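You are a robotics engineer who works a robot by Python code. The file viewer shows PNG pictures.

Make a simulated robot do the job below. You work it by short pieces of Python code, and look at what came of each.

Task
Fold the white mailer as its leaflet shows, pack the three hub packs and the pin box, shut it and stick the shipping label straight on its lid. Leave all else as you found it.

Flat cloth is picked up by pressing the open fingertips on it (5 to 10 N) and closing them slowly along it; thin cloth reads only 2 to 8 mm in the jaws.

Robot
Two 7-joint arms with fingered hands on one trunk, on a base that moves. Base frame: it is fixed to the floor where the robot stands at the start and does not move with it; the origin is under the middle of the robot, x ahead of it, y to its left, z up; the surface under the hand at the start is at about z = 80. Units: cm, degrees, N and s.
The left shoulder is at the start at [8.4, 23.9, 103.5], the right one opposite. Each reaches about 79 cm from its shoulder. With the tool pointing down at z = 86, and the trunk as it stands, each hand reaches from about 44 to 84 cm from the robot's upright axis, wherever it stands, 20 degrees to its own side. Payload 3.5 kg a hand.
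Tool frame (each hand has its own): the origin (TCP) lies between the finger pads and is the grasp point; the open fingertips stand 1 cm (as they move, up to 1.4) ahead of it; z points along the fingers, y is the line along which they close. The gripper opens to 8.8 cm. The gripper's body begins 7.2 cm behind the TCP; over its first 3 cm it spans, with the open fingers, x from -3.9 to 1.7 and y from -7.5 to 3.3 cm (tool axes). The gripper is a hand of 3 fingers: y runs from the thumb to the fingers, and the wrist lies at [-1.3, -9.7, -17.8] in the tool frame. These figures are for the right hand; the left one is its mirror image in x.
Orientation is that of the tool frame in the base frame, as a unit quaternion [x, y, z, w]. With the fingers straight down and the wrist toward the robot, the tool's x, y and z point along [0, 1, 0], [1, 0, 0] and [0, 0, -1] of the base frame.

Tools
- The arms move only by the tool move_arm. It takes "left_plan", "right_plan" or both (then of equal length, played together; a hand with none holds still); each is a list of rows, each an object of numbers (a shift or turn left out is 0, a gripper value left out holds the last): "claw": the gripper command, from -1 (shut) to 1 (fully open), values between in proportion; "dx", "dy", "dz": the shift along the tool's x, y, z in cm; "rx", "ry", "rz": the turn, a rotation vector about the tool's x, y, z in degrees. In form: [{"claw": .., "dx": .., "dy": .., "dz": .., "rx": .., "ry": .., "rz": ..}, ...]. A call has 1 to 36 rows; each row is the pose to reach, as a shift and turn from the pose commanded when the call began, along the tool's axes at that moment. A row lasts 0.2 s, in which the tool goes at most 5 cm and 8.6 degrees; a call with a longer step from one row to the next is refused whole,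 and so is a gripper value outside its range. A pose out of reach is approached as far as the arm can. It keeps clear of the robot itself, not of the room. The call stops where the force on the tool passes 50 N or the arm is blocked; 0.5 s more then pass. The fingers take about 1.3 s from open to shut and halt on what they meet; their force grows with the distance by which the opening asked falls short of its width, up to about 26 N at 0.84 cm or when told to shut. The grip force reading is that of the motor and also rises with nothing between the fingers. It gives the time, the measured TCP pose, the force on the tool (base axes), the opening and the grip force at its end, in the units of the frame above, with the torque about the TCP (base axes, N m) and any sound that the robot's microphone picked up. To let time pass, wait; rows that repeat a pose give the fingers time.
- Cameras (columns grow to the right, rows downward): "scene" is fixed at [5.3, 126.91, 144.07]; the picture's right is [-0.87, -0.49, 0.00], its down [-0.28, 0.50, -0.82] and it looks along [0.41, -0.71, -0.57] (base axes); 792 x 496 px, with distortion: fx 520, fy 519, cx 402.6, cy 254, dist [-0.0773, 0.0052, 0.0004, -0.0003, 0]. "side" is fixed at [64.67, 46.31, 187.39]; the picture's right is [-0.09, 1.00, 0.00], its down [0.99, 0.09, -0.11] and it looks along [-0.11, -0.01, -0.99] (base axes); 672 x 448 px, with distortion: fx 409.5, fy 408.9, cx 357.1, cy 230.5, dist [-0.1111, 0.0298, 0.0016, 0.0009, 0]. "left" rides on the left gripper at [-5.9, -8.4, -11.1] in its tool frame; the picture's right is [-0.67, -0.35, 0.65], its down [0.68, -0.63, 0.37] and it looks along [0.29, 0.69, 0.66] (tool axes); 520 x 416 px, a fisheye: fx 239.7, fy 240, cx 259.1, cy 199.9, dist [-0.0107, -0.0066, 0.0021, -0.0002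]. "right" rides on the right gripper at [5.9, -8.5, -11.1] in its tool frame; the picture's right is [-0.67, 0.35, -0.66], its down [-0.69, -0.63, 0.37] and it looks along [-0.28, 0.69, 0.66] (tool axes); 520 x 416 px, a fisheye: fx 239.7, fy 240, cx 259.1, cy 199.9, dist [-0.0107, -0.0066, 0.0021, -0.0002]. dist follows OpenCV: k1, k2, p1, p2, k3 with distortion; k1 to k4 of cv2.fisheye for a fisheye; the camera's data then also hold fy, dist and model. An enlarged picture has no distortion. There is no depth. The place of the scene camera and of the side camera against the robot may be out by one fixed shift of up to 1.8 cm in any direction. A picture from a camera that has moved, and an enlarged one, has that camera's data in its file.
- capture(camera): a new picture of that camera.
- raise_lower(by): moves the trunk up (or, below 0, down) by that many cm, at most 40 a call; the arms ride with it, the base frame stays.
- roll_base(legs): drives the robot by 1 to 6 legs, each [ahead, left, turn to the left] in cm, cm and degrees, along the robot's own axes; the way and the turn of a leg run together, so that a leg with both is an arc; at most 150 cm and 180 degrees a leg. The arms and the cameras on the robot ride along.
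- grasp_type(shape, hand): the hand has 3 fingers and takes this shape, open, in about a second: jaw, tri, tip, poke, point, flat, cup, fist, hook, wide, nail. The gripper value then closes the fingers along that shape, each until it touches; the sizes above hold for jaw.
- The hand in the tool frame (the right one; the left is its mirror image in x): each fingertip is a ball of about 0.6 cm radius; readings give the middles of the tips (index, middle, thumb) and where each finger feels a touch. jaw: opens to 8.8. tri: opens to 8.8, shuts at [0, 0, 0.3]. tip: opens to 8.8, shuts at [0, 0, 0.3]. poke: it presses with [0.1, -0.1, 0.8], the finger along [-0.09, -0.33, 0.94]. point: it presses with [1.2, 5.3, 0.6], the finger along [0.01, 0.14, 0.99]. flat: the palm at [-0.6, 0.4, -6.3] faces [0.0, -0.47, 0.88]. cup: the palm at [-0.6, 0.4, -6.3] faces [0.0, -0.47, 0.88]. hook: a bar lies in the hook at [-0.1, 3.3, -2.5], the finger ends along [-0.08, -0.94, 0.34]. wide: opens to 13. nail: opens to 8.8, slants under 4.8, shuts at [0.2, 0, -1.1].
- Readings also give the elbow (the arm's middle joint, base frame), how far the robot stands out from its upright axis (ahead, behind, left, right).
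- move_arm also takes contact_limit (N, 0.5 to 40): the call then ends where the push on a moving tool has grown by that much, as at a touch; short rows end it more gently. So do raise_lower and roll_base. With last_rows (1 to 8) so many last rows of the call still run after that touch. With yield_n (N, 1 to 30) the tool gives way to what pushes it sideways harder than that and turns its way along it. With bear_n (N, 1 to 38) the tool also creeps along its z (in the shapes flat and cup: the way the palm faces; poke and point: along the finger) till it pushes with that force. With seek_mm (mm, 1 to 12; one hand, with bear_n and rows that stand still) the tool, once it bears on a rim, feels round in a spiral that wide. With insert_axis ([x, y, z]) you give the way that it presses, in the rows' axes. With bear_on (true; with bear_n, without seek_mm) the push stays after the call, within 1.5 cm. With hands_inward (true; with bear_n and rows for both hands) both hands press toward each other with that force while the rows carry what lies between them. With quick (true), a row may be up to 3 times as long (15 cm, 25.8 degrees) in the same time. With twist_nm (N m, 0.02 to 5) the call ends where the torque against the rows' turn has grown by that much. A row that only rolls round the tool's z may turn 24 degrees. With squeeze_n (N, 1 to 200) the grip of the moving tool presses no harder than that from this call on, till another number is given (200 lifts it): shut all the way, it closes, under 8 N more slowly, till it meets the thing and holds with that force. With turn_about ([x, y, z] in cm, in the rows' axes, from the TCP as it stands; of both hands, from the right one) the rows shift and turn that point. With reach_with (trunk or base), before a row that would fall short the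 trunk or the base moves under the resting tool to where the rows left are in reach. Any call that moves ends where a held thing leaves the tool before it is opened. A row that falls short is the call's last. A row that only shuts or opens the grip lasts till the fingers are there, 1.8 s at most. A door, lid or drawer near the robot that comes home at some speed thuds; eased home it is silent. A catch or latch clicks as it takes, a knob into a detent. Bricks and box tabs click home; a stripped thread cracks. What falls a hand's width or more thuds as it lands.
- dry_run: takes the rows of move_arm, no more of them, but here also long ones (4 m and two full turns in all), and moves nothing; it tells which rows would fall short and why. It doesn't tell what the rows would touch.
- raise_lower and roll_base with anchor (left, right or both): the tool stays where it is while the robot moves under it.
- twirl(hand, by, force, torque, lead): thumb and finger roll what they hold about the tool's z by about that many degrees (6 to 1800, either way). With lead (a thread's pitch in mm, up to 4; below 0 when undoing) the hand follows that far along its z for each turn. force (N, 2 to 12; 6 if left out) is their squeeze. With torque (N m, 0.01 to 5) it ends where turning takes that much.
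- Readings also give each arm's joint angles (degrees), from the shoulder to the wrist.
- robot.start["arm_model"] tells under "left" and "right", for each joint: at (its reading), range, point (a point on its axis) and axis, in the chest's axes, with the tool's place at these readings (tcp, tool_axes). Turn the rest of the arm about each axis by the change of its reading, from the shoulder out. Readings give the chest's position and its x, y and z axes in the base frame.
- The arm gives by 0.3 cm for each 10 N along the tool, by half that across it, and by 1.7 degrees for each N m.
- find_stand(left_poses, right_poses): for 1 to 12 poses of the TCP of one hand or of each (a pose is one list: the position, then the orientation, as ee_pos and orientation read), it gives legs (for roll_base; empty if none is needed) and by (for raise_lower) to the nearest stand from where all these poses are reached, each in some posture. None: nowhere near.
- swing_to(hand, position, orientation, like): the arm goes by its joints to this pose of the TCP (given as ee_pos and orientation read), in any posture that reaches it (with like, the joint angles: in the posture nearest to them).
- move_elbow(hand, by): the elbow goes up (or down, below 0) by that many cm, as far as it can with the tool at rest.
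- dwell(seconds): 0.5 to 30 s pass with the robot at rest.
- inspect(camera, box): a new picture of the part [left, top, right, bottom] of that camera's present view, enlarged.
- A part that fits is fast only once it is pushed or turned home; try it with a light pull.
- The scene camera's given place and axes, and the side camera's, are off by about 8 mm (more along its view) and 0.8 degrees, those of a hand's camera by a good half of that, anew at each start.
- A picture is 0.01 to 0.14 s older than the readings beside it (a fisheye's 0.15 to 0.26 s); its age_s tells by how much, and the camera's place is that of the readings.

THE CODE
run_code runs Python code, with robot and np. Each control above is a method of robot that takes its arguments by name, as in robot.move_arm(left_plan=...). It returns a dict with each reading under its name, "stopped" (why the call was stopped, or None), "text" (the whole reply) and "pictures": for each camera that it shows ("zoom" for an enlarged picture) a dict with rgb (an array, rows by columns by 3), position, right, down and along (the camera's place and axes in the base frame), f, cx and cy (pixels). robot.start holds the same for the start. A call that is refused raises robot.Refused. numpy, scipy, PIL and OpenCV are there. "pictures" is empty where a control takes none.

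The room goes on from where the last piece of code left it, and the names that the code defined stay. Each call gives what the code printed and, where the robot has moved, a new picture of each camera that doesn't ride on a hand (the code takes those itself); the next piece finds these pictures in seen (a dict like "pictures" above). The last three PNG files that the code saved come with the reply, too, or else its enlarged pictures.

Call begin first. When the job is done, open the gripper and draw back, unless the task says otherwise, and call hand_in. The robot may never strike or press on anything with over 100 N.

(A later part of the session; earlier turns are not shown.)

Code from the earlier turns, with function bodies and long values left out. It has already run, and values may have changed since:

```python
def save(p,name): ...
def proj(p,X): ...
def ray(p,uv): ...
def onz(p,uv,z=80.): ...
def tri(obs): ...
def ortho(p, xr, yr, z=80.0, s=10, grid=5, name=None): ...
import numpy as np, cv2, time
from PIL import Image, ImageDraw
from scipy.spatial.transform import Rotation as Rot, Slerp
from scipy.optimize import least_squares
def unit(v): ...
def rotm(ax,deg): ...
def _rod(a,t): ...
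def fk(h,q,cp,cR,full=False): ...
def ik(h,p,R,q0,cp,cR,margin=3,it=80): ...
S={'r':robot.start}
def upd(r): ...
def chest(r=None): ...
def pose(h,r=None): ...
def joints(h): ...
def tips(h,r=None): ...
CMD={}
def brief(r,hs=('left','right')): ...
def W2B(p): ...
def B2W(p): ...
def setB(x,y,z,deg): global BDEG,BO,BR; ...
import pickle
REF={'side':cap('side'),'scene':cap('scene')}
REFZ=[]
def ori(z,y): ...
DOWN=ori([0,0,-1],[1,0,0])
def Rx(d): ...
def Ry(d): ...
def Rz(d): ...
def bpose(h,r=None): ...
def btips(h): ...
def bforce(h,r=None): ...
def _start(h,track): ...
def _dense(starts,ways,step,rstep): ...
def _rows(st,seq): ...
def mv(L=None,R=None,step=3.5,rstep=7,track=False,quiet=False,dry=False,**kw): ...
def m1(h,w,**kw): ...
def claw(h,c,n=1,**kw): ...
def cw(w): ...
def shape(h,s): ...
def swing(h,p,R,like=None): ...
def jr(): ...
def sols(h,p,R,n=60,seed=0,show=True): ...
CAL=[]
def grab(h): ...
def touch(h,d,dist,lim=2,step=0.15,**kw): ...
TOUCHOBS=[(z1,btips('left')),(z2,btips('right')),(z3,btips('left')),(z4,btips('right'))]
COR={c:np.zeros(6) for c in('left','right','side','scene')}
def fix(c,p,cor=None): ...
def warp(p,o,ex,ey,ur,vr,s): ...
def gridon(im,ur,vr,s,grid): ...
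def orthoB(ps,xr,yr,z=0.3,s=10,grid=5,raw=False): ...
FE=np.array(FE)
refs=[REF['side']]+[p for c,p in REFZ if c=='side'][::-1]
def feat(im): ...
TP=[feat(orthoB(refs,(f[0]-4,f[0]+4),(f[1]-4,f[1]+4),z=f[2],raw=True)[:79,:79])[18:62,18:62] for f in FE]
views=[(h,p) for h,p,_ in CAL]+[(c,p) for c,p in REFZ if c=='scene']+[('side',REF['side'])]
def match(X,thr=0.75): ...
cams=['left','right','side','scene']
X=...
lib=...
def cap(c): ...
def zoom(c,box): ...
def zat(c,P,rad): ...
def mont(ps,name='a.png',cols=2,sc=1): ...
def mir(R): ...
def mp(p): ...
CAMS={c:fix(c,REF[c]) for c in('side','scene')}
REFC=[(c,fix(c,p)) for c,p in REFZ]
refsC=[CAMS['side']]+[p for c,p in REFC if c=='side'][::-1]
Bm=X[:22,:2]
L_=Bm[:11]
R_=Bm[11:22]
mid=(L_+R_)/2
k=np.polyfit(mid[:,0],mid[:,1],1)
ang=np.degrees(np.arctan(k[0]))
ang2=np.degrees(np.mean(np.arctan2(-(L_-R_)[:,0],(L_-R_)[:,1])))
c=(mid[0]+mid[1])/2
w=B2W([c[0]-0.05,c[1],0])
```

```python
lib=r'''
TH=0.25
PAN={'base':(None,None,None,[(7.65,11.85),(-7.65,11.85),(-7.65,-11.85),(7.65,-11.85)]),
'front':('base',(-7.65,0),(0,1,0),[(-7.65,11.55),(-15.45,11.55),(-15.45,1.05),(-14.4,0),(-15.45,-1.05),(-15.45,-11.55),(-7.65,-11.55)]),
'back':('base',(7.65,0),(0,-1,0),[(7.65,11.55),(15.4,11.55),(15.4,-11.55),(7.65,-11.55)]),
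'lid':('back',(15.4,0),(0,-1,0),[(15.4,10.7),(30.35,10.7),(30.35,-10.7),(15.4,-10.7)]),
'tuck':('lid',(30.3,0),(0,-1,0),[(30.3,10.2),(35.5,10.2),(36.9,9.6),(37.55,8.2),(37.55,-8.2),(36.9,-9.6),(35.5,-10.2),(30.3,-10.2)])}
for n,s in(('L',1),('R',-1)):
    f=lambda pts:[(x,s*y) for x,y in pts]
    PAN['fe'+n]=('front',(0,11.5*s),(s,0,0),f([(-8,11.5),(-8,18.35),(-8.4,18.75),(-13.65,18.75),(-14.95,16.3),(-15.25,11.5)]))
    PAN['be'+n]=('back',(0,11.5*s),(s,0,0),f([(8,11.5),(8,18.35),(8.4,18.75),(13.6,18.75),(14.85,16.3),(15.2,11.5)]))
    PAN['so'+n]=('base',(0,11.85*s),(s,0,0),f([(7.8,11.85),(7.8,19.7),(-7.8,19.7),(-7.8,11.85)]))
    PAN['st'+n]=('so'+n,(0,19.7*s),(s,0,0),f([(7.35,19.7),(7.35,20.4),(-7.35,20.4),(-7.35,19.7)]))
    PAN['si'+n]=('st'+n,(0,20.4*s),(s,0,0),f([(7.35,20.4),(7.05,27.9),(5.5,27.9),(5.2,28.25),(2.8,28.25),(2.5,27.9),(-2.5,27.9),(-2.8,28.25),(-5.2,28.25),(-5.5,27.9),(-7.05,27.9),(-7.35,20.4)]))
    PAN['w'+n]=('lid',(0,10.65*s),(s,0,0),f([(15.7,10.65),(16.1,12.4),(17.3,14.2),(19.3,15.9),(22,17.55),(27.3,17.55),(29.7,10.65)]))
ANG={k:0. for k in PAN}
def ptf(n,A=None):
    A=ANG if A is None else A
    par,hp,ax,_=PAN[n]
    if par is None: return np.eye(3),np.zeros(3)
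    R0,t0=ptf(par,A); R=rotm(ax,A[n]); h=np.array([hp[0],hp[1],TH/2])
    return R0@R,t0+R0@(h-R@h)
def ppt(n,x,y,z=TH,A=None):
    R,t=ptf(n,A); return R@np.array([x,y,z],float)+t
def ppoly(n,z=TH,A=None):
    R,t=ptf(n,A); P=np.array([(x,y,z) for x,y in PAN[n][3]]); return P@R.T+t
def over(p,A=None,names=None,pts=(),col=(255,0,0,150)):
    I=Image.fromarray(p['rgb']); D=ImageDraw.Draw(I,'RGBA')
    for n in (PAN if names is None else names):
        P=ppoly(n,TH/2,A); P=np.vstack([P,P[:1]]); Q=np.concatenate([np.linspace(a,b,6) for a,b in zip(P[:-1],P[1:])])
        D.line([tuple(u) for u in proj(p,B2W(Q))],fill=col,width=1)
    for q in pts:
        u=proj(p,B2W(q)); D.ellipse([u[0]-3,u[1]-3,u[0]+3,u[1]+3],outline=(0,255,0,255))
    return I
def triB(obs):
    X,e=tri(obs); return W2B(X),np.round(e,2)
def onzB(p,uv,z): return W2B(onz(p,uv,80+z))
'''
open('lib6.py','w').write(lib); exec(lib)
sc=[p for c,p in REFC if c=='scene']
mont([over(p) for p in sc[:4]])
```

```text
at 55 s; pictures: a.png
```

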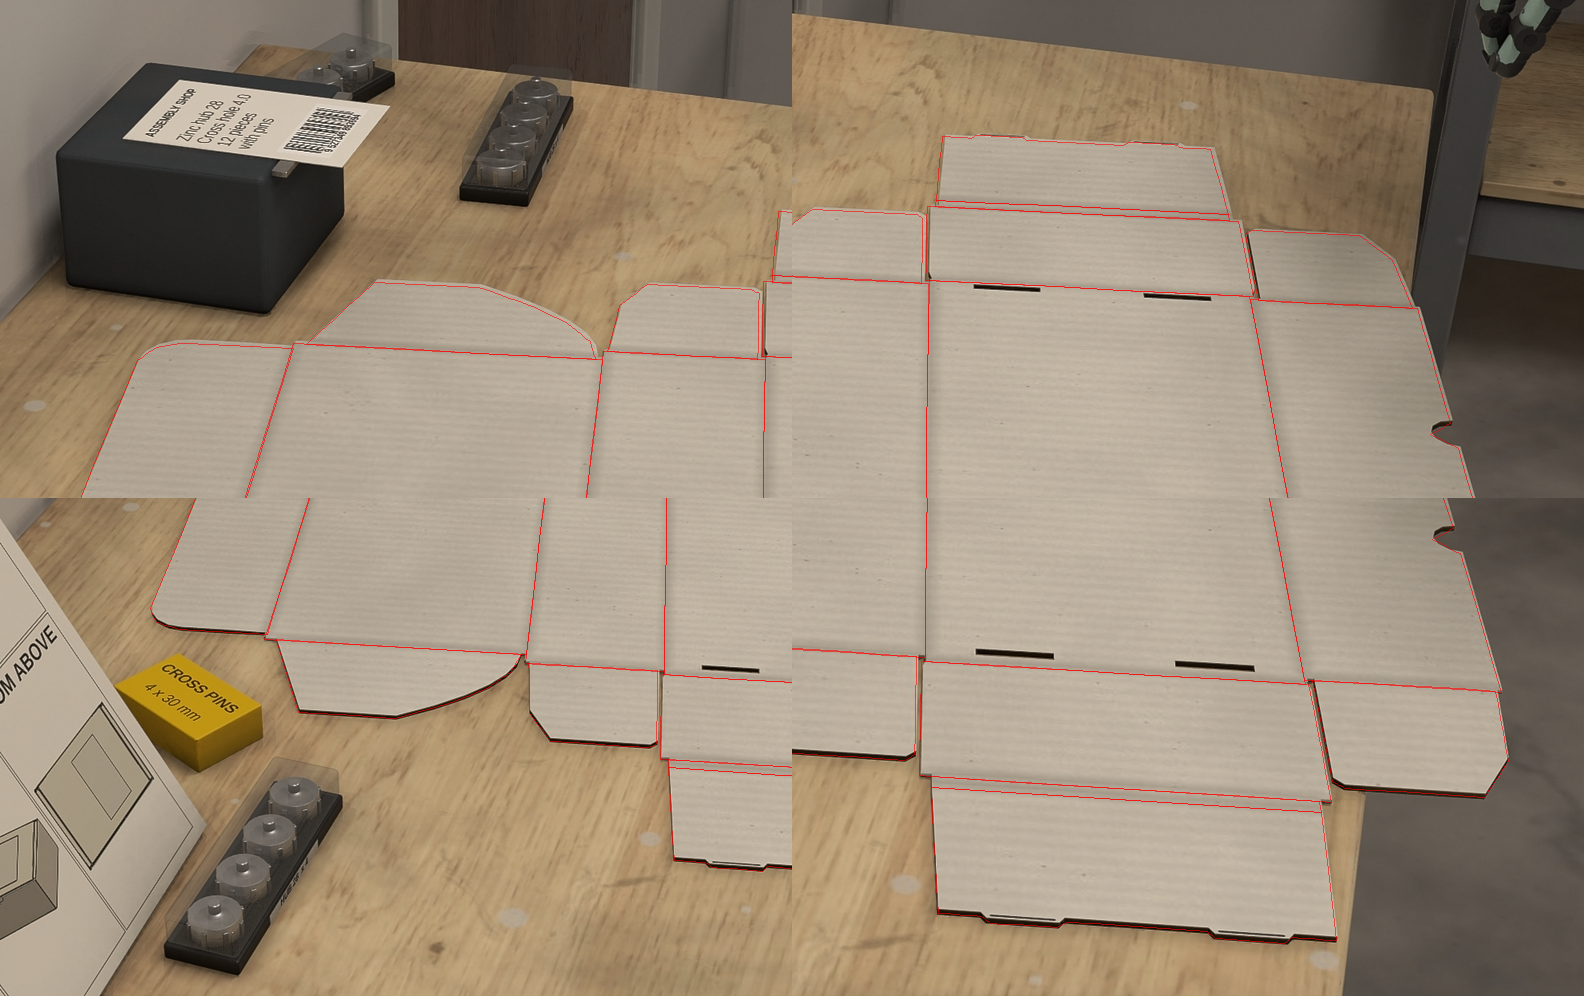

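```python
TH=0.3
Rv=Rz(-10)@Rx(32)@DOWN
mv(L=([0,33,20],Rv))
def handview(h,c,plane='yz'):
    p,R=bpose(h); z=zat(c,p+R@[0,-1,-5],12)
    ex,ey=(-R[:,2],R[:,1]) if plane=='yz' else (-R[:,2],R[:,0])
    im,ok=warp(z,p,ex,ey,(-3,16),(-12,10),22); return gridon(im,(-3,16),(-12,10),22,2)
ims=[]
for s,c in(('poke',None),('point',None),('jaw',1),('jaw',-1),('nail',cw(4)),('nail',-1),('tip',-1),('flat',None),('hook',None)):
    r=shape('left',s)
    if c is not None: r=claw('left',c)
    r=upd(robot.dwell(seconds=0.5)); print(s,c,r['left_fingertips'],r['left_width']); ims.append(handview('left','scene'))
mont(ims,cols=3)
```

```text
t=57 stop=None
  l p=[ 0.03 33.02 20.01] F=[ 0.3 -0.3  1. ] w=0.00 g=0.0
  | left joints allow a turn about the tool's z of: [150.0, -60.0]
poke None [[-0.27, -0.05, 0.18], [0.84, -0.33, -3.93], [-0.57, -0.25, -3.4]] 0.0
point None [[-1.08, 5.3, 0.01], [0.82, -0.58, -4.8], [-1.55, 2.59, -2.28]] 8.05
jaw 1 [[-0.49, 4.96, 0.18], [0.95, 5.02, 0.36], [0.0, -5.03, 0.06]] 8.03
jaw -1 [[-0.54, -0.24, 0.21], [0.98, 0.0, 0.11], [0.07, 0.17, 0.03]] 0.0
nail -0.09090909090909094 [[-0.02, 2.57, -1.16], [0.82, -0.32, -3.91], [0.03, -2.7, -1.27]] 4.06
nail -1 [[-0.46, 0.18, -1.08], [0.79, -0.3, -4.31], [-0.05, -0.48, -1.19]] 0.0
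tip -1 [[-0.48, -1.56, -0.62], [0.76, -0.12, -4.32], [0.44, 0.8, -0.44]] 0.0
flat None [[-2.4, 7.63, -1.9], [0.92, 8.87, -1.59], [-0.78, 5.07, -3.97]] 0.0
hook None [[-0.68, 2.81, -1.41], [0.89, 3.06, -0.86], [-4.16, 4.13, -3.56]] 4.01
at 85 s; pictures: scene, side, a.png
```

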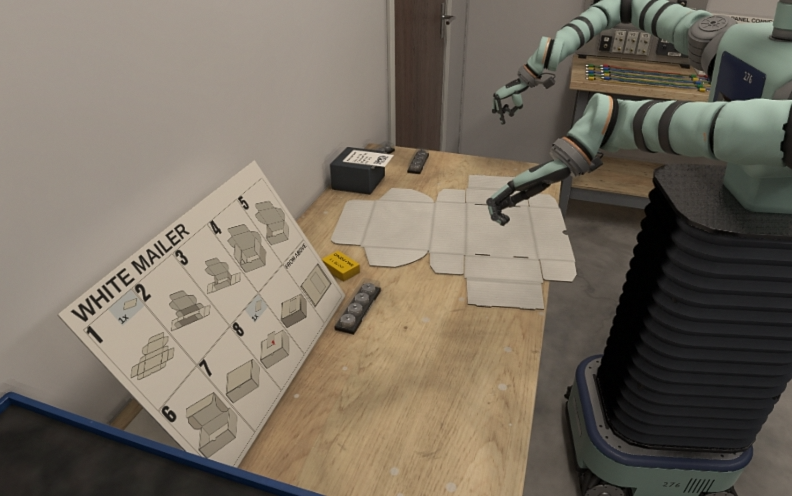

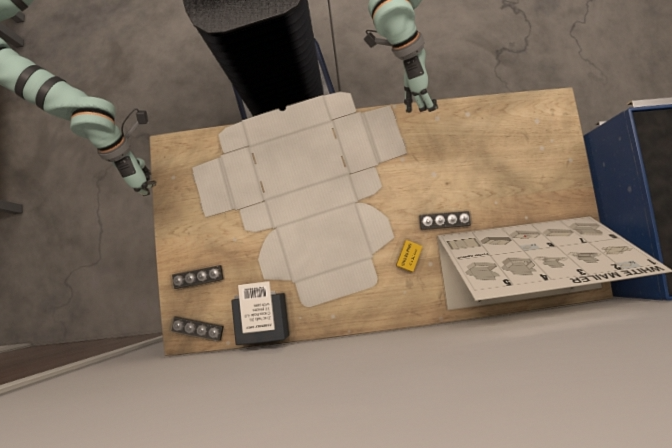

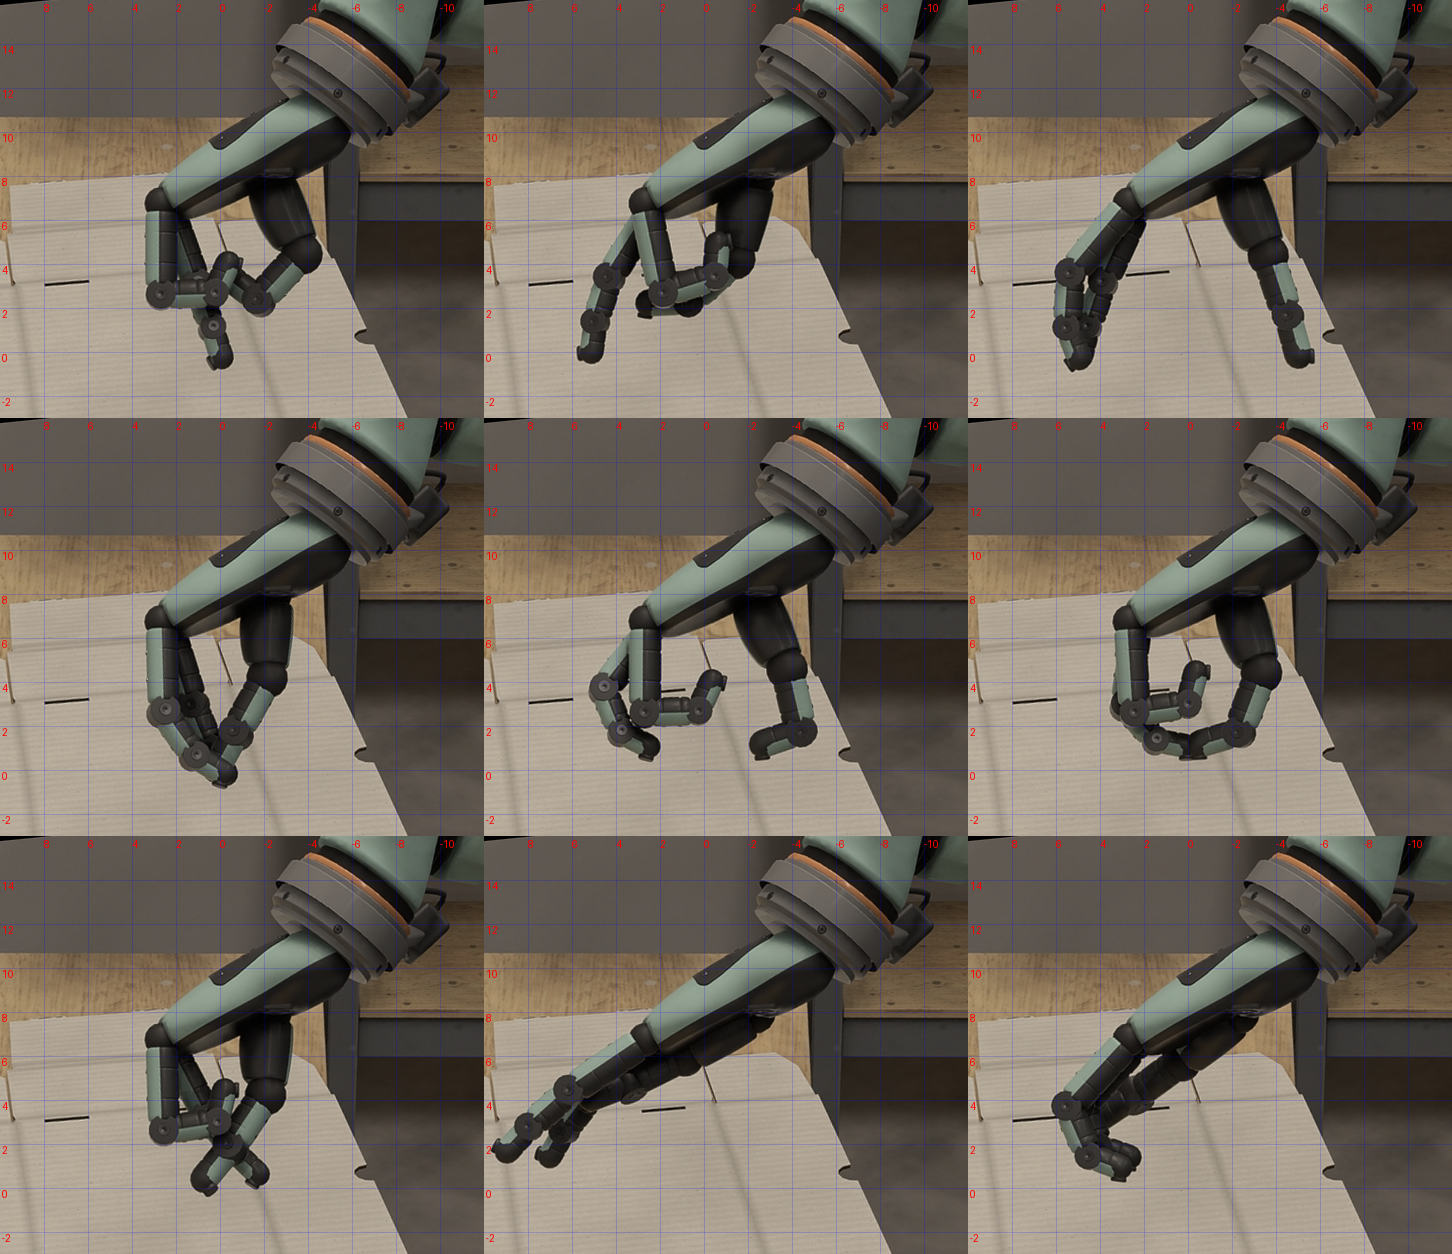

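```python
lib=r'''
def tipo(h,i): return np.array(S['r'][h+'_fingertips'][i],float)
def at(h,i,P,R,off=None):
    o=tipo(h,i) if off is None else np.asarray(off,float)
    return (np.asarray(P,float)-R@o,R)
def touch(h,d,dist,lim=2,step=0.15,**kw):
    p,R=bpose(h); return m1(h,(p+unit(d)*dist,R),step=step,contact_limit=lim,quiet=True,**kw)
def press(h,n=8,rows=6,**kw):
    r=upd(robot.move_arm(**{h+'_plan':[{'dx':0.}]*rows},bear_n=n,bear_on=True,**kw)); CMD[h]=None; brief(r,[h]); return r
def rel(h,d,**kw):
    p,R=bpose(h); return m1(h,(p+np.asarray(d,float),R),**kw)
def wait(s=0.5): return upd(robot.dwell(seconds=s))
def brief(r,hs=('left','right')):
    s='t=%.0f'%r.get('clock',0)+(' STOP: '+r['stopped'][:110] if r['stopped'] else '')
    for h in hs:
        if h+'_ee_pos' in r: s+=' [%s p=%s F=%s w=%.2f g=%.1f]'%(h[0],np.round(W2B(r[h+'_ee_pos']),2),np.round(BR.T@np.array(r[h+'_wrist_force']),1),r[h+'_width'],r[h+'_finger_force'])
    known=('clock','left_','right_','trunk travel','robot x','stands out','chest ','left joints allow','right joints allow','stopped in row')
    ex=[l for l in r['text'].split('\n') if l.strip() and (not l.startswith(known) or 'touch' in l.split(':')[0])]
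    if ex: s+='\n  | '+' | '.join(ex)
    print(s)
def _grad(p):
    if '_g' not in p:
        g=cv2.GaussianBlur(np.log(p['rgb'].astype(np.float32)+15),(0,0),1.2)
        p['_g']=(cv2.Sobel(g,cv2.CV_32F,1,0)/8,cv2.Sobel(g,cv2.CV_32F,0,1)/8)
    return p['_g']
def escore(ps,names,A):
    tot=0
    for n in names:
        P=ppoly(n,TH/2,A); pts=[];dirs=[]
        for a,b in zip(P[:-1],P[1:]):
            k=max(1,int(np.linalg.norm(b-a)/0.3)); t=(np.arange(k)+.5)/k; pts.append(a+t[:,None]*(b-a)); dirs.append(np.tile(unit(b-a),(k,1)))
        pts=np.concatenate(pts); dirs=np.concatenate(dirs)
        for p in ps:
            u=proj(p,B2W(pts)); d=proj(p,B2W(pts+0.1*dirs))-u; d/=np.maximum(np.linalg.norm(d,axis=1,keepdims=True),1e-6)
            gx,gy=_grad(p); uu=u.astype(np.float32)[None]
            a=cv2.remap(gx,uu[...,0],uu[...,1],cv2.INTER_LINEAR)[0]; b=cv2.remap(gy,uu[...,0],uu[...,1],cv2.INTER_LINEAR)[0]
            tot+=np.minimum(np.abs(a*d[:,1:2]-b*d[:,0:1]).mean(1),0.04).sum()
    return tot
def fita(ps,n,rng=(0,150),names=None,st=1):
    names=names or [n]; al=np.arange(rng[0],rng[1]+.1,st); s=[escore(ps,names,{**ANG,n:a}) for a in al]
    ANG[n]=float(al[int(np.argmax(s))]); return ANG[n]
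'''
open('lib7.py','w').write(lib); exec(lib)
shape('left','flat')
RH=Rz(70)@DOWN; RL=Rz(-40)@DOWN
mv(L=at('left',1,[-18,6,10],RL),R=at('right',0,[4,-6,10],RH))
mv(R=at('right',0,[4,-6,1.6],RH))
press('right',8); print(btips('right'))
mv(L=at('left',1,[-18,4,-2.2],RL),dry=True); jr()
```

```text
t=88 [l p=[-15.53  19.48  13.18] F=[ 0.3  0.4 -0.3] w=8.06 g=0.0] [r p=[  2.04 -16.19  11.55] F=[0.  0.  0.4] w=0.02 g=0.0]
  | left hand out of reach, approached as far as the arm can: row 7 (row 7: joint 4 at its end (1 is at the shoulder); short by 0.6 cm and 1.0 degrees)
t=91 [r p=[ 4.31 -6.28  1.92] F=[-0.1  0.6 -0.4] w=0.02 g=0.0]
t=92 [r p=[ 4.22 -6.52  1.24] F=[2.3 2.  8.6] w=0.02 g=0.0]
  | right_touch: [[0.34, 0.2, 0.94], -, -]
[[ 4.01 -6.5   1.06]
 [ 4.83 -7.09  5.17]
 [ 3.69 -6.68  4.72]]
every row is in reach
left fingertips at the last pose, as now bent (base frame): [[16.5, 23.2, 78.2], [17.8, 24.8, 77.7], [12.6, 21.9, 80.0]]
left [  22.    44.7  -22.3  144.2   72.3 -121.1   64.9] elbow [-36.95  43.66  17.31]
right [ 69.6  35.2 -75.5  64.9 113.3 -47.1 -27.6] elbow [-19.46 -32.73  28.55]
at 92 s; pictures: scene, side
```

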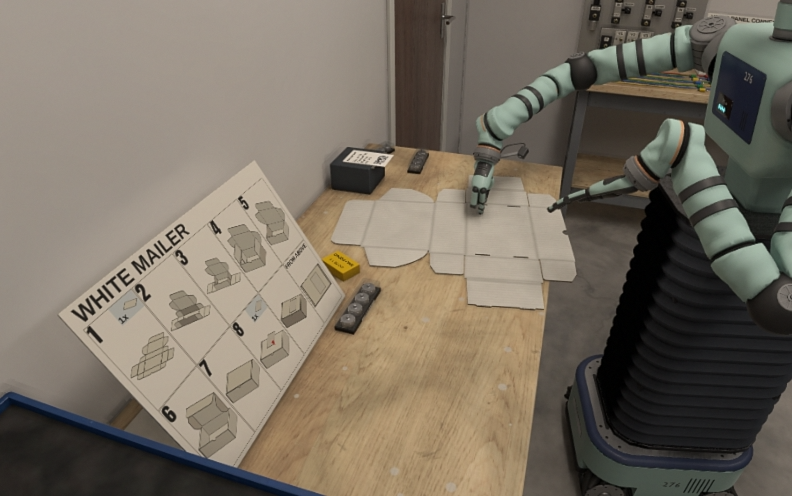

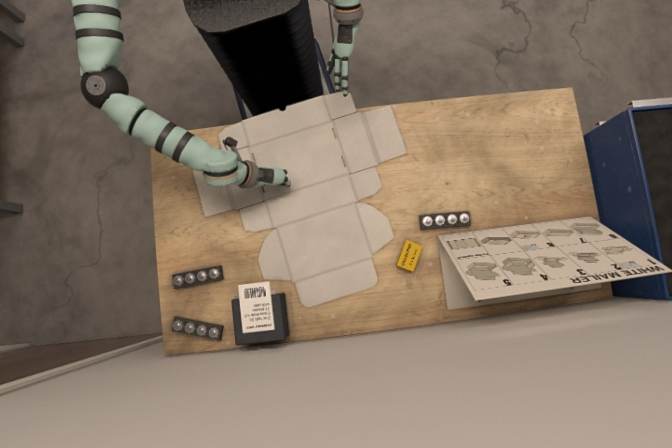

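```python
lib=r'''
class Short(Exception): pass
def go(L=None,R=None,tol=1.0,**kw):
    r=mv(L=L,R=R,**kw)
    for h,w in(('left',L),('right',R)):
        if w is None: continue
        w=w[-1] if isinstance(w,list) else w
        if w[0] is not None and np.linalg.norm(bpose(h)[0]-np.asarray(w[0],float))>tol:
            if kw.get('quiet'): brief(r,[h])
            raise Short('%s hand fell short: at %s, wanted %s'%(h,bpose(h)[0],np.asarray(w[0])))
    return r
def g1(h,w,**kw): return go(**{h[0].upper():w},**kw)
def farc(a,r,y,off=0.8,sg=-1):
    """ball centre behind the front (sg=-1) or back (sg=+1) wall when it stands at a degrees"""
    t=np.radians(a); return np.array([sg*(7.65+r*np.cos(t)+off*np.sin(t)),y,0.15+r*np.sin(t)-off*np.cos(t)])
'''
open('lib8.py','w').write(lib); exec(lib)
go(L=[at('left',1,[-18.5,6,3],RL),at('left',1,[-18,4,-2.2],RL)])
go(L=at('left',1,[-13.9,4,-2.2],RL),step=1)
go(L=[at('left',1,farc(a,6.3,4),RL) for a in range(0,41,8)],step=1); wait(); print(btips('left'),bforce('left'))
ps=[zat('scene',[-8,2,2],16),zat('side',[-8,0,2],16),cap('left'),cap('right')]
print(fita(ps[:2],'front',names=['front','feL','feR']))
mont([over(p) for p in ps])
```

```text
t=94 [l p=[-16.99  18.33  11.63] F=[-0.6  0.6 -0.1] w=8.06 g=0.0]
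  | left hand out of reach, approached as far as the arm can: row 1 (row 1: the arm would meet the robot's body; short by 0.6 cm and 1.0 degrees) | right_touch: [[0.41, 0.32, 0.85], -, -]
Traceback (most recent call last):
  File "code21", line 19, in <module>
    go(L=[at('left',1,[-18.5,6,3],RL),at('left',1,[-18,4,-2.2],RL)])
    ~~^^^^^^^^^^^^^^^^^^^^^^^^^^^^^^^^^^^^^^^^^^^^^^^^^^^^^^^^^^^^^^
Short: left hand fell short: at [-16.99  18.33  11.63], wanted [-25.34   9.09  -3.76]
at 94 s; pictures: scene, side
```

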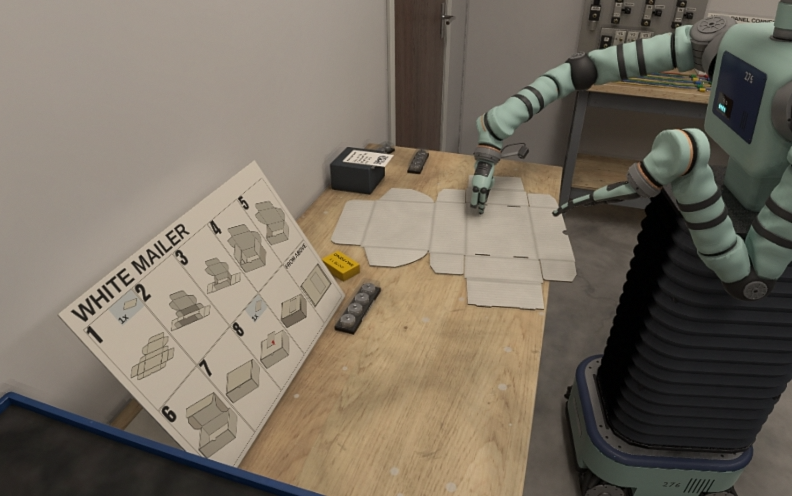

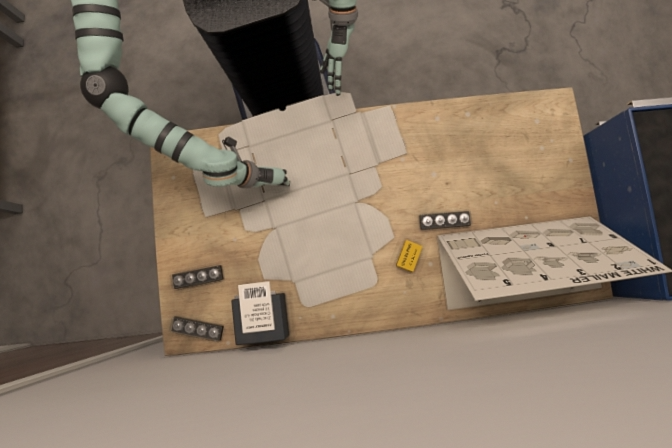

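```python
rel('right',[0,0,8])
r=upd(robot.roll_base(legs=[[-8,1,0]])); print(r['robot x, y, heading'],W2B([*r['robot x, y, heading'][:2],80]))
p,R=at('left',1,[-18.5,5,5],RL); s=sols('left',p,R)
p2,R2=at('left',1,[-14,4,-2.2],RL); s2=sols('left',p2,R2)
```

```text
t=95 [r p=[ 4.22 -6.64  8.72] F=[ 0.8 -0.   0. ] w=0.02 g=0.1]
[-20.13, 5.27, 23.9] [-60.6    1.36   0.  ]
  14 [  -2.   -7.  -13.  130.   46. -112.    9.] elbow [-58.  21.   8.]
  13 [ 11.  25. -30. 131.  52. -98.  37.] elbow [-51.  36.  10.]
  12 [ 102.   43. -133.  132.   17.  -56.  134.] elbow [-26.  34.  44.]
  3 [ -4. -20.  -8. 130. 146. 114. 102.] elbow [-58.  15.   9.]
  3 [ 109.   35. -142.  131.  161.   56.  -61.] elbow [-25.  29.  46.]
  3 [  2.   7. -20. 130. 161. 107. 133.] elbow [-55.  28.   7.]
  31 [ 37.  45. -64. 113.  41. -63.  56.] elbow [-39.  42.  19.]
  26 [  84.   43. -121.  113.   17.  -47.  115.] elbow [-27.  36.  35.]
  15 [  2.  -8. -10. 111.  38. -92.  -4.] elbow [-56.  21.   8.]
  7 [  99.   30. -140.  112.    5.  -47.  147.] elbow [-24.  28.  40.]
  4 [  1. -19.  -3. 111. 158.  94. 109.] elbow [-56.  15.   9.]
  3 [  98.   31. -139.  112.  161.   47.  -60.] elbow [-24.  29.  40.]
at 97 s; pictures: scene, side
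```

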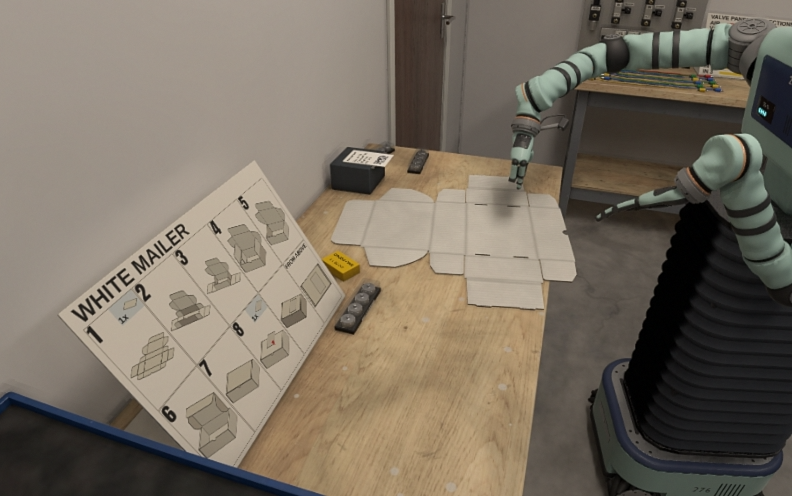

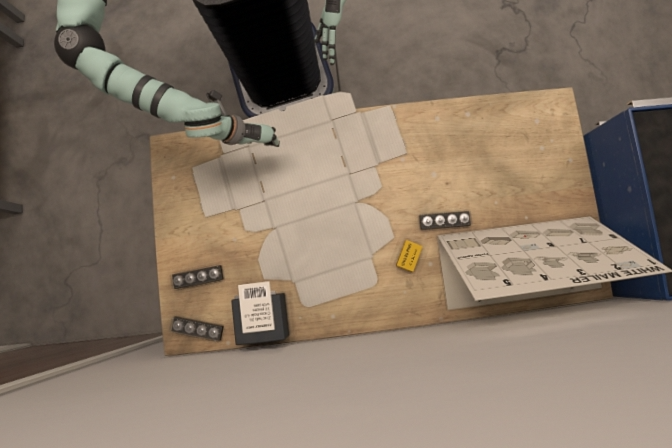

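```python
RH=Rz(45)@DOWN
go(R=[at('right',0,[3,-6,9],RH),at('right',0,[3,-6,1.5],RH)])
press('right',8)
r=upd(robot.move_elbow(hand='left',by=15)); brief(r); jr()
go(L=[at('left',1,[-18.5,6,6],RL),at('left',1,[-18,4,-2.2],RL)])
go(L=at('left',1,[-13.9,4,-2.2],RL),step=1)
go(L=[at('left',1,farc(a,6.3,4),RL) for a in range(0,41,8)],step=1); wait(); print(btips('left'),bforce('left'))
ps=[zat('scene',[-8,2,2],16),zat('side',[-8,0,2],16),cap('left'),cap('right')]
print(fita(ps[:2],'front',names=['front','feL','feR']))
mont([over(p) for p in ps])
```

```text
t=99 [r p=[ 3.43 -6.18  1.61] F=[-0.1  0.1 -0.1] w=0.02 g=0.0]
t=100 [r p=[ 3.45 -6.26  1.2 ] F=[2.3 1.5 8.4] w=0.02 g=0.0]
  | right_touch: [[0.42, 0.33, 0.84], -, -]
t=101 [l p=[-24.64  19.36  11.58] F=[ 0.2  0.  -1. ] w=8.06 g=0.1] [r p=[ 3.47 -6.25  1.2 ] F=[1.7 0.7 8.1] w=0.02 g=0.1]
  | left hand out of reach, approached as far as the arm can: row 1 | right_touch: [[0.34, 0.27, 0.88], -, -]
left [   9.8   10.1   -8.9  144.1   64.6 -138.7   41.6] elbow [-51.23  29.89   8.21]
right [ 73.4  28.1 -77.9  49.9 101.1 -39.6  -3.9] elbow [-26.07 -27.93  28.84]
t=103 [l p=[-25.48   8.82  -4.03] F=[ 0.6  0.2 -0.1] w=8.06 g=0.1]
  | right_touch: [[0.35, 0.36, 0.96], -, -]
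t=104 [l p=[-21.26   9.23  -3.54] F=[-1.4  0.5 -0.2] w=8.06 g=0.1]
  | left_touch: [-, [1.07, 6.94, -4.15], -] | right_touch: [[0.4, 0.29, 0.8], -, -]
t=106 [l p=[-20.52   9.09   2.06] F=[-1.8  1.3 -2.4] w=8.06 g=0.1]
  | left_touch: [-, [1.16, 7.52, -3.67], -] | right_touch: [[0.43, 0.56, 0.88], -, -]
[[-14.66   3.03   4.25]
 [-12.85   3.92   3.92]
 [-18.89   3.34   6.03]] [-0.95  0.32 -2.1 ]
40.0
at 107 s; pictures: scene, side, a.png
```

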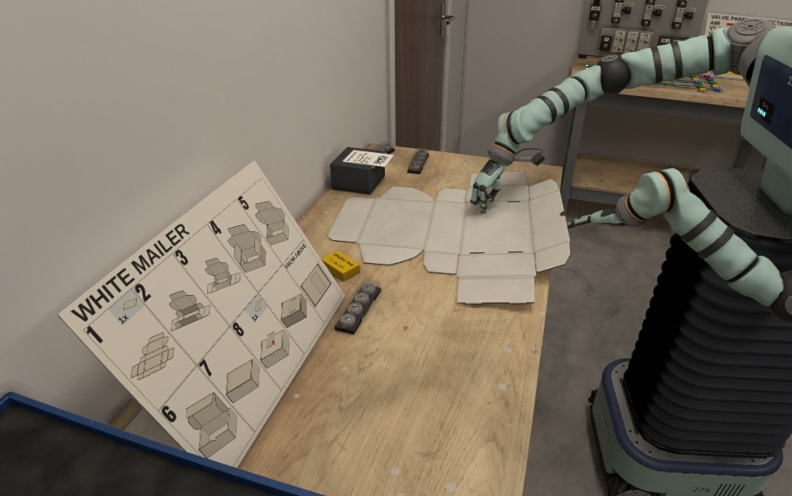

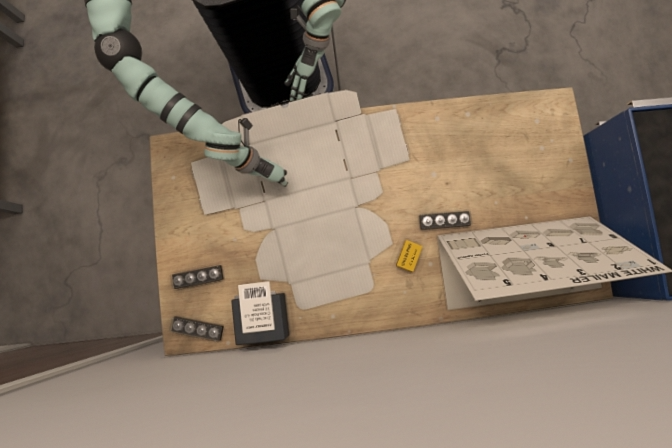

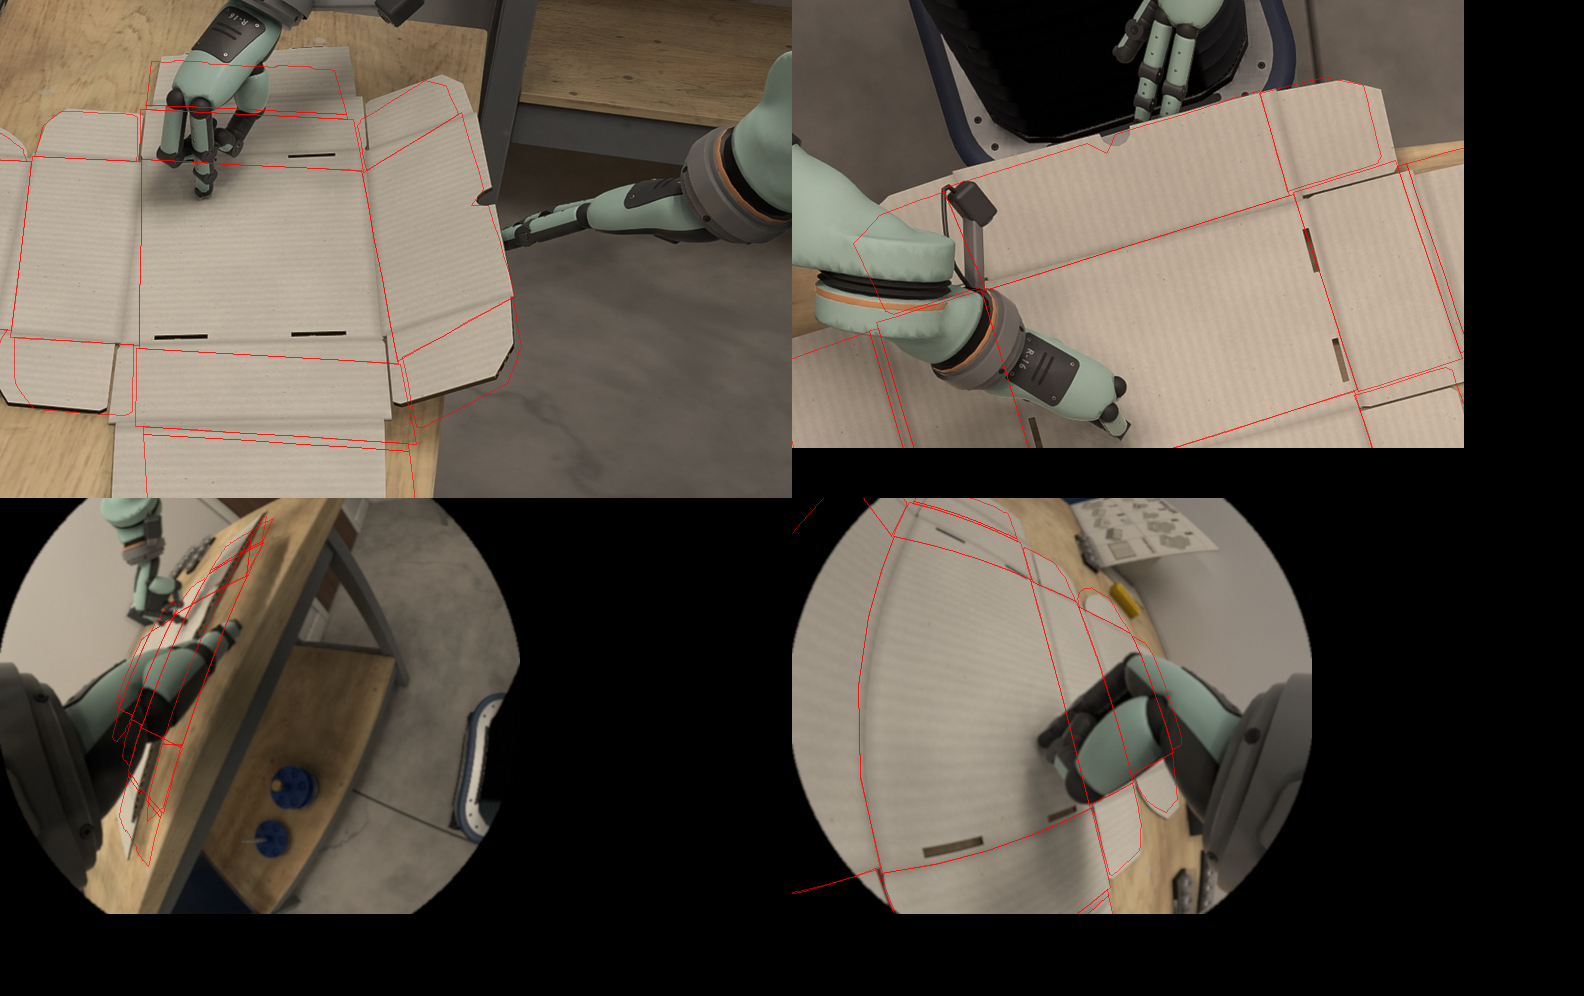

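```python
go(L=[at('left',1,[-14.5,4,0.5],RL),at('left',1,[-19,4,-1],RL),at('left',1,[-20,6,4],RL)],step=1.2)
rel('right',[-2,-4,14])
lib=r'''
def _epts(names,A,ds=0.4):
    pts=[];dirs=[]
    for n in names:
        if n=='slots':
            segs=[(np.array([x-1.5,y+e,0.2]),np.array([x+1.5,y+e,0.2])) for x in(4.05,-4.05) for y in(11.2,-11.2) for e in(.22,-.22)]
        else:
            P=ppoly(n,TH/2,A); segs=zip(P[:-1],P[1:])
        for a,b in segs:
            k=max(1,int(np.linalg.norm(b-a)/ds)); t=(np.arange(k)+.5)/k; pts.append(a+t[:,None]*(b-a)); dirs.append(np.tile(unit(b-a),(k,1)))
    return np.concatenate(pts),np.concatenate(dirs)
def _gr(p,sig):
    k='_g%g'%sig
    if k not in p:
        g=cv2.GaussianBlur(np.log(p['rgb'].astype(np.float32)+15),(0,0),1.0); gx,gy=cv2.Sobel(g,cv2.CV_32F,1,0)/8,cv2.Sobel(g,cv2.CV_32F,0,1)/8
        T=np.dstack([(gx*gx).mean(2),(gx*gy).mean(2),(gy*gy).mean(2)]); m=np.sqrt(T[...,0]+T[...,2])+1e-6
        T=T/(m*m)[...,None]*np.minimum(m,0.035)[...,None]
        p[k]=cv2.GaussianBlur(T,(0,0),sig) if sig else T
    return p[k]
def _sc(ps,pts,dirs,sig,d3=(0,0,0)):
    c,s=np.cos(np.radians(d3[2])),np.sin(np.radians(d3[2])); M=np.array([[c,-s,0],[s,c,0],[0,0,1]])
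    W=B2W(pts@M.T+[d3[0],d3[1],0]); W2=W+0.1*dirs@M.T@BR.T; tot=0
    for p in ps:
        u=proj(p,W); d=proj(p,W2)-u; d/=np.maximum(np.linalg.norm(d,axis=1,keepdims=True),1e-6); uu=u.astype(np.float32)[None]
        T=cv2.remap(_gr(p,sig),uu[...,0],uu[...,1],cv2.INTER_LINEAR)[0]; nx,ny=d[:,1],-d[:,0]
        par=T[:,0]*nx*nx+2*T[:,1]*nx*ny+T[:,2]*ny*ny
        tot+=(par-0.6*(T[:,0]+T[:,2]-par)).sum()
    return tot
def fitB(ps,names,rng=(2,2,6),apply=True):
    from scipy.optimize import minimize
    pts,dirs=_epts(names,ANG); best=[]
    for dx in np.arange(-rng[0],rng[0]+.01,0.4):
        for dy in np.arange(-rng[1],rng[1]+.01,0.4):
            for da in np.arange(-rng[2],rng[2]+.01,1.5): best.append((_sc(ps,pts[::2],dirs[::2],4,(dx,dy,da)),dx,dy,da))
    best.sort(reverse=True); out=[]
    for b in best[:5]:
        x=np.array(b[1:])
        for sig in(2,0.7):
            o=minimize(lambda x:-_sc(ps,pts,dirs,sig,x),x,method='Nelder-Mead',options=dict(initial_simplex=np.vstack([x,x+np.diag([.15,.15,.5])]),xatol=.01,fatol=1e-3)); x=o.x
        out.append((o.fun,tuple(x)))
    x=min(out)[1]
    if apply: w=B2W([x[0],x[1],0]); setB(w[0],w[1],80,BDEG+x[2])
    print('blank moved by',np.round(x,2),'now',BO,round(BDEG,2)); return x
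def fita(ps,n,rng=(0,150),names=None,st=1):
    names=names or [n]; al=np.arange(rng[0],rng[1]+.1,st); s=[_sc(ps,*_epts(names,{**ANG,n:a}),1.5) for a in al]
    ANG[n]=float(al[int(np.argmax(s))]); return ANG[n]
def views(c=(6,0,3),rad=30): return [zat('scene',c,rad*0.8),zat('side',c,rad)]
'''
open('lib9.py','w').write(lib); exec(lib)
ps=views((10,0,2))
fitB(ps,['slots','soL','siL','soR','siR','beL','beR','wL','wR','tuck'])
print(fita(ps,'front',names=['front','feL','feR']))
mont([over(p) for p in ps])
```

```text
t=110 [l p=[-27.34  11.11   2.17] F=[-0.4  0.1 -0.8] w=8.06 g=0.0]
  | right_touch: [[0.4, 0.63, 0.88], -, -]
t=112 [r p=[  1.15 -10.5   15.09] F=[ 0.4 -0.5  0.9] w=0.02 g=0.0]
blank moved by [ 1.1   0.58 -4.8 ] now [36.55 29.64 80.  ] 19.19
5.0
at 112 s; pictures: scene, side, a.png
```

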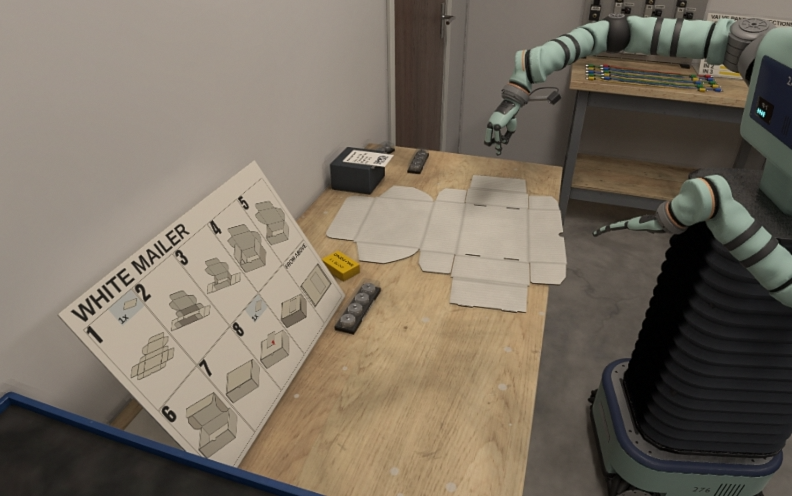

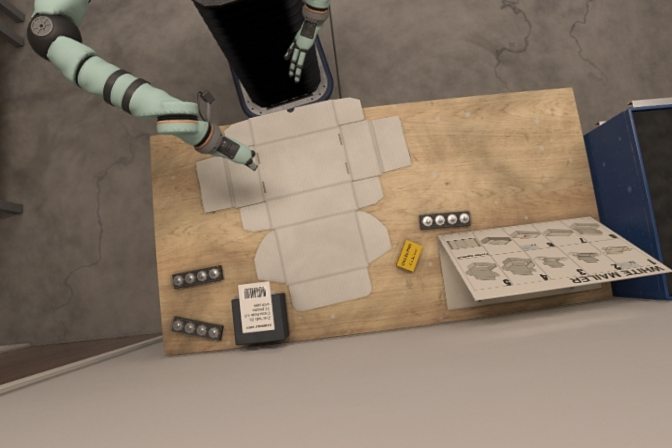

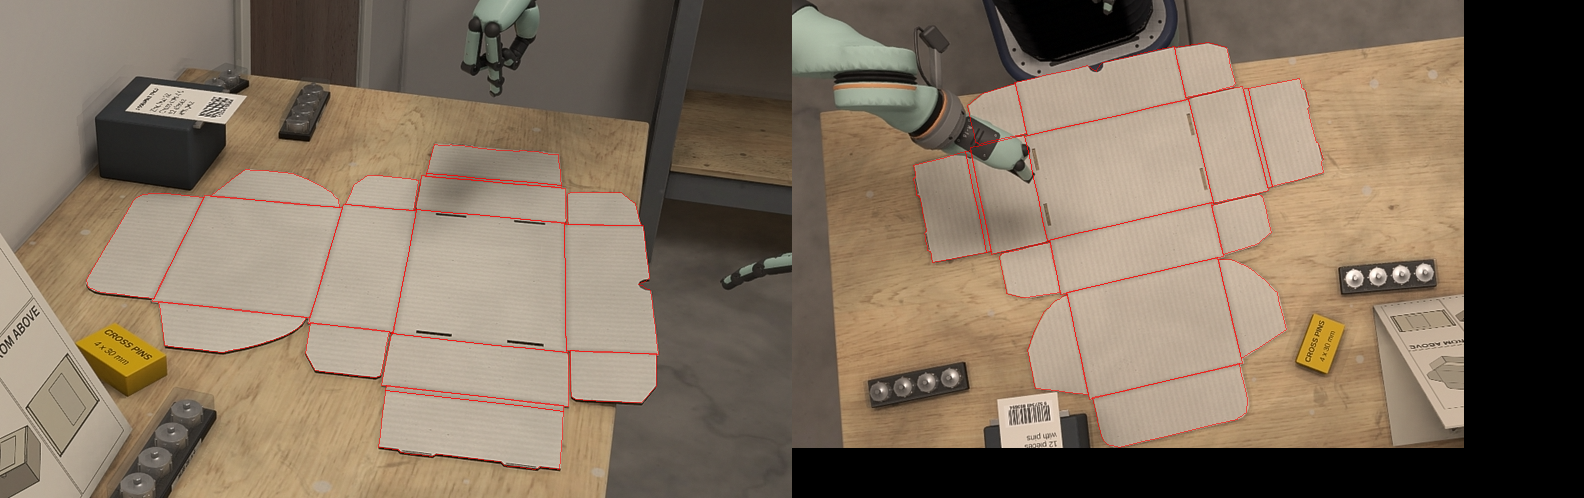

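```python
lib=r'''
def robB():
    x,y,hd=S['r']['robot x, y, heading']; p=W2B([x,y,80]); return np.array([p[0],p[1],hd-BDEG])
def base_to(x,y,dh=0,**kw):
    c=robB(); d=Rz(-c[2])@np.array([x-c[0],y-c[1],0]); legs=[]
    if np.hypot(d[0],d[1])>0.3: legs.append([float(d[0]),float(d[1]),0])
    if abs(dh-c[2])>0.5: legs.append([0,0,float(dh-c[2])])
    if legs:
        r=upd(robot.roll_base(legs=legs,**kw)); CMD.clear()
        if r['stopped']: brief(r)
    print('robot at',robB())
def trunk(by,**kw):
    r=upd(robot.raise_lower(by=by,**kw)); CMD.clear(); print('trunk',r['trunk travel left (down, up)'],'chest',W2B(r['chest position']),r['stopped'] or '')
def shiftB(dx,dy,da=0):
    w=B2W([dx,dy,0]); setB(w[0],w[1],80,BDEG+da)
'''
open('lib10.py','w').write(lib); exec(lib)
rel('left',[2,6,10])
print(robB())
base_to(-59,2,0); trunk(-6)
shape('right','jaw'); claw('right',1)
RH=Rz(90)@DOWN
go(R=[([0,-1,10],RH)]); go(R=[([0,-1,1.8],RH)]); jr()
press('right',12); print(btips('right'))
```

```text
t=114 [l p=[-27.2   14.11  11.86] F=[ 0.   0.6 -0.2] w=8.06 g=0.1]
[-61.51  -4.39   4.71]
robot at [-58.85   1.36  -0.09]
trunk [-19.5, 25.9] chest [-56.18   1.79  31.6 ] 
t=121 [r p=[ 0.02 -0.98 10.11] F=[0.  0.4 0.4] w=8.73 g=0.1]
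t=122 [r p=[-0.17 -1.01  1.66] F=[-0.  -0.3  0.7] w=8.73 g=0.0]
left [  18.5   45.3  -17.7  144.6   76.9 -104.3   50.9] elbow [-44.77  46.03   9.69]
right [ 73.4  28.1 -53.3  59.2 116.6 -78.8 -34. ] elbow [-22.74 -26.88  21.44]
t=123 [r p=[-0.14 -0.95  1.14] F=[-1.1 -3.  12.6] w=8.79 g=0.2]
  | right_touch: [-, [-0.8, 5.2, 0.93], -]
[[-0.67  3.95  1.04]
 [ 0.75  4.03  0.85]
 [-0.11 -5.96  0.95]]
at 123 s; pictures: scene, side
```

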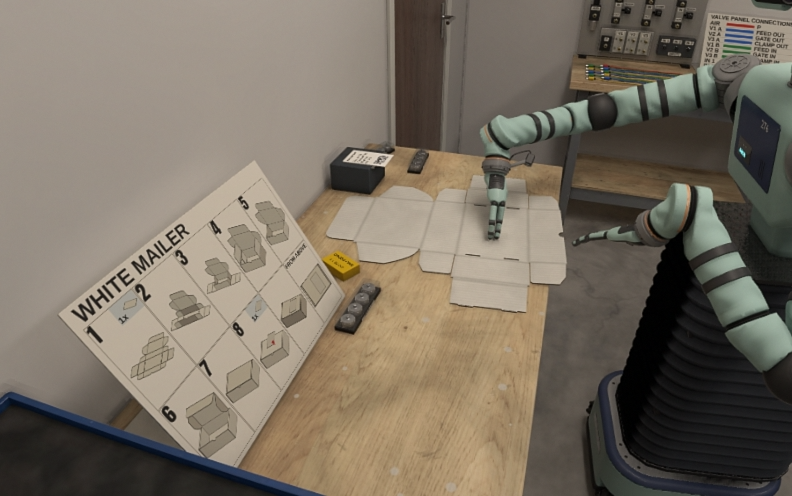

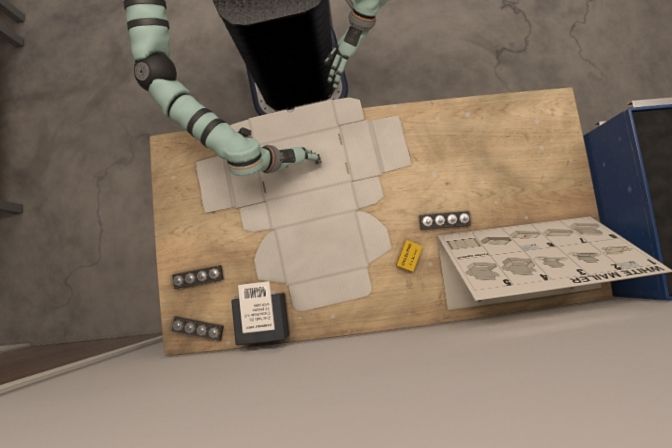

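```python
RH=Rx(1.5)@Rz(90)@DOWN
go(R=([0,-1,1.8],RH),quiet=True)
press('right',7); print(btips('right'))
p,R=bpose('right')
mv(R=(p+[-2.5,2,0],R),step=0.5,bear_n=7,bear_on=True)
ps=views((10,0,2)); shiftB(-2.5,2)
fitB(ps,['slots','soL','siL','soR','siR','beL','beR','wL','wR','tuck'],rng=(2.8,2.4,4.5))
mont([over(p) for p in ps])
```

```text
t=126 [r p=[ 0.06 -0.96  1.17] F=[-0.3  0.9  5.2] w=8.80 g=0.0]
  | right_touch: [-, [-0.85, 5.29, 0.89], -]
[[-0.43  3.95  1.07]
 [ 1.04  4.15  0.91]
 [ 0.04 -5.96  0.99]]
t=127 [r p=[-2.4   0.84  1.23] F=[ 2.  -2.3  5.8] w=8.80 g=0.1]
  | right_touch: [-, [-0.88, 5.31, 0.95], -]
blank moved by [ 2.51 -2.01 -0.  ] now [36.56 29.64 80.  ] 19.19
at 127 s; pictures: scene, side, a.png
```

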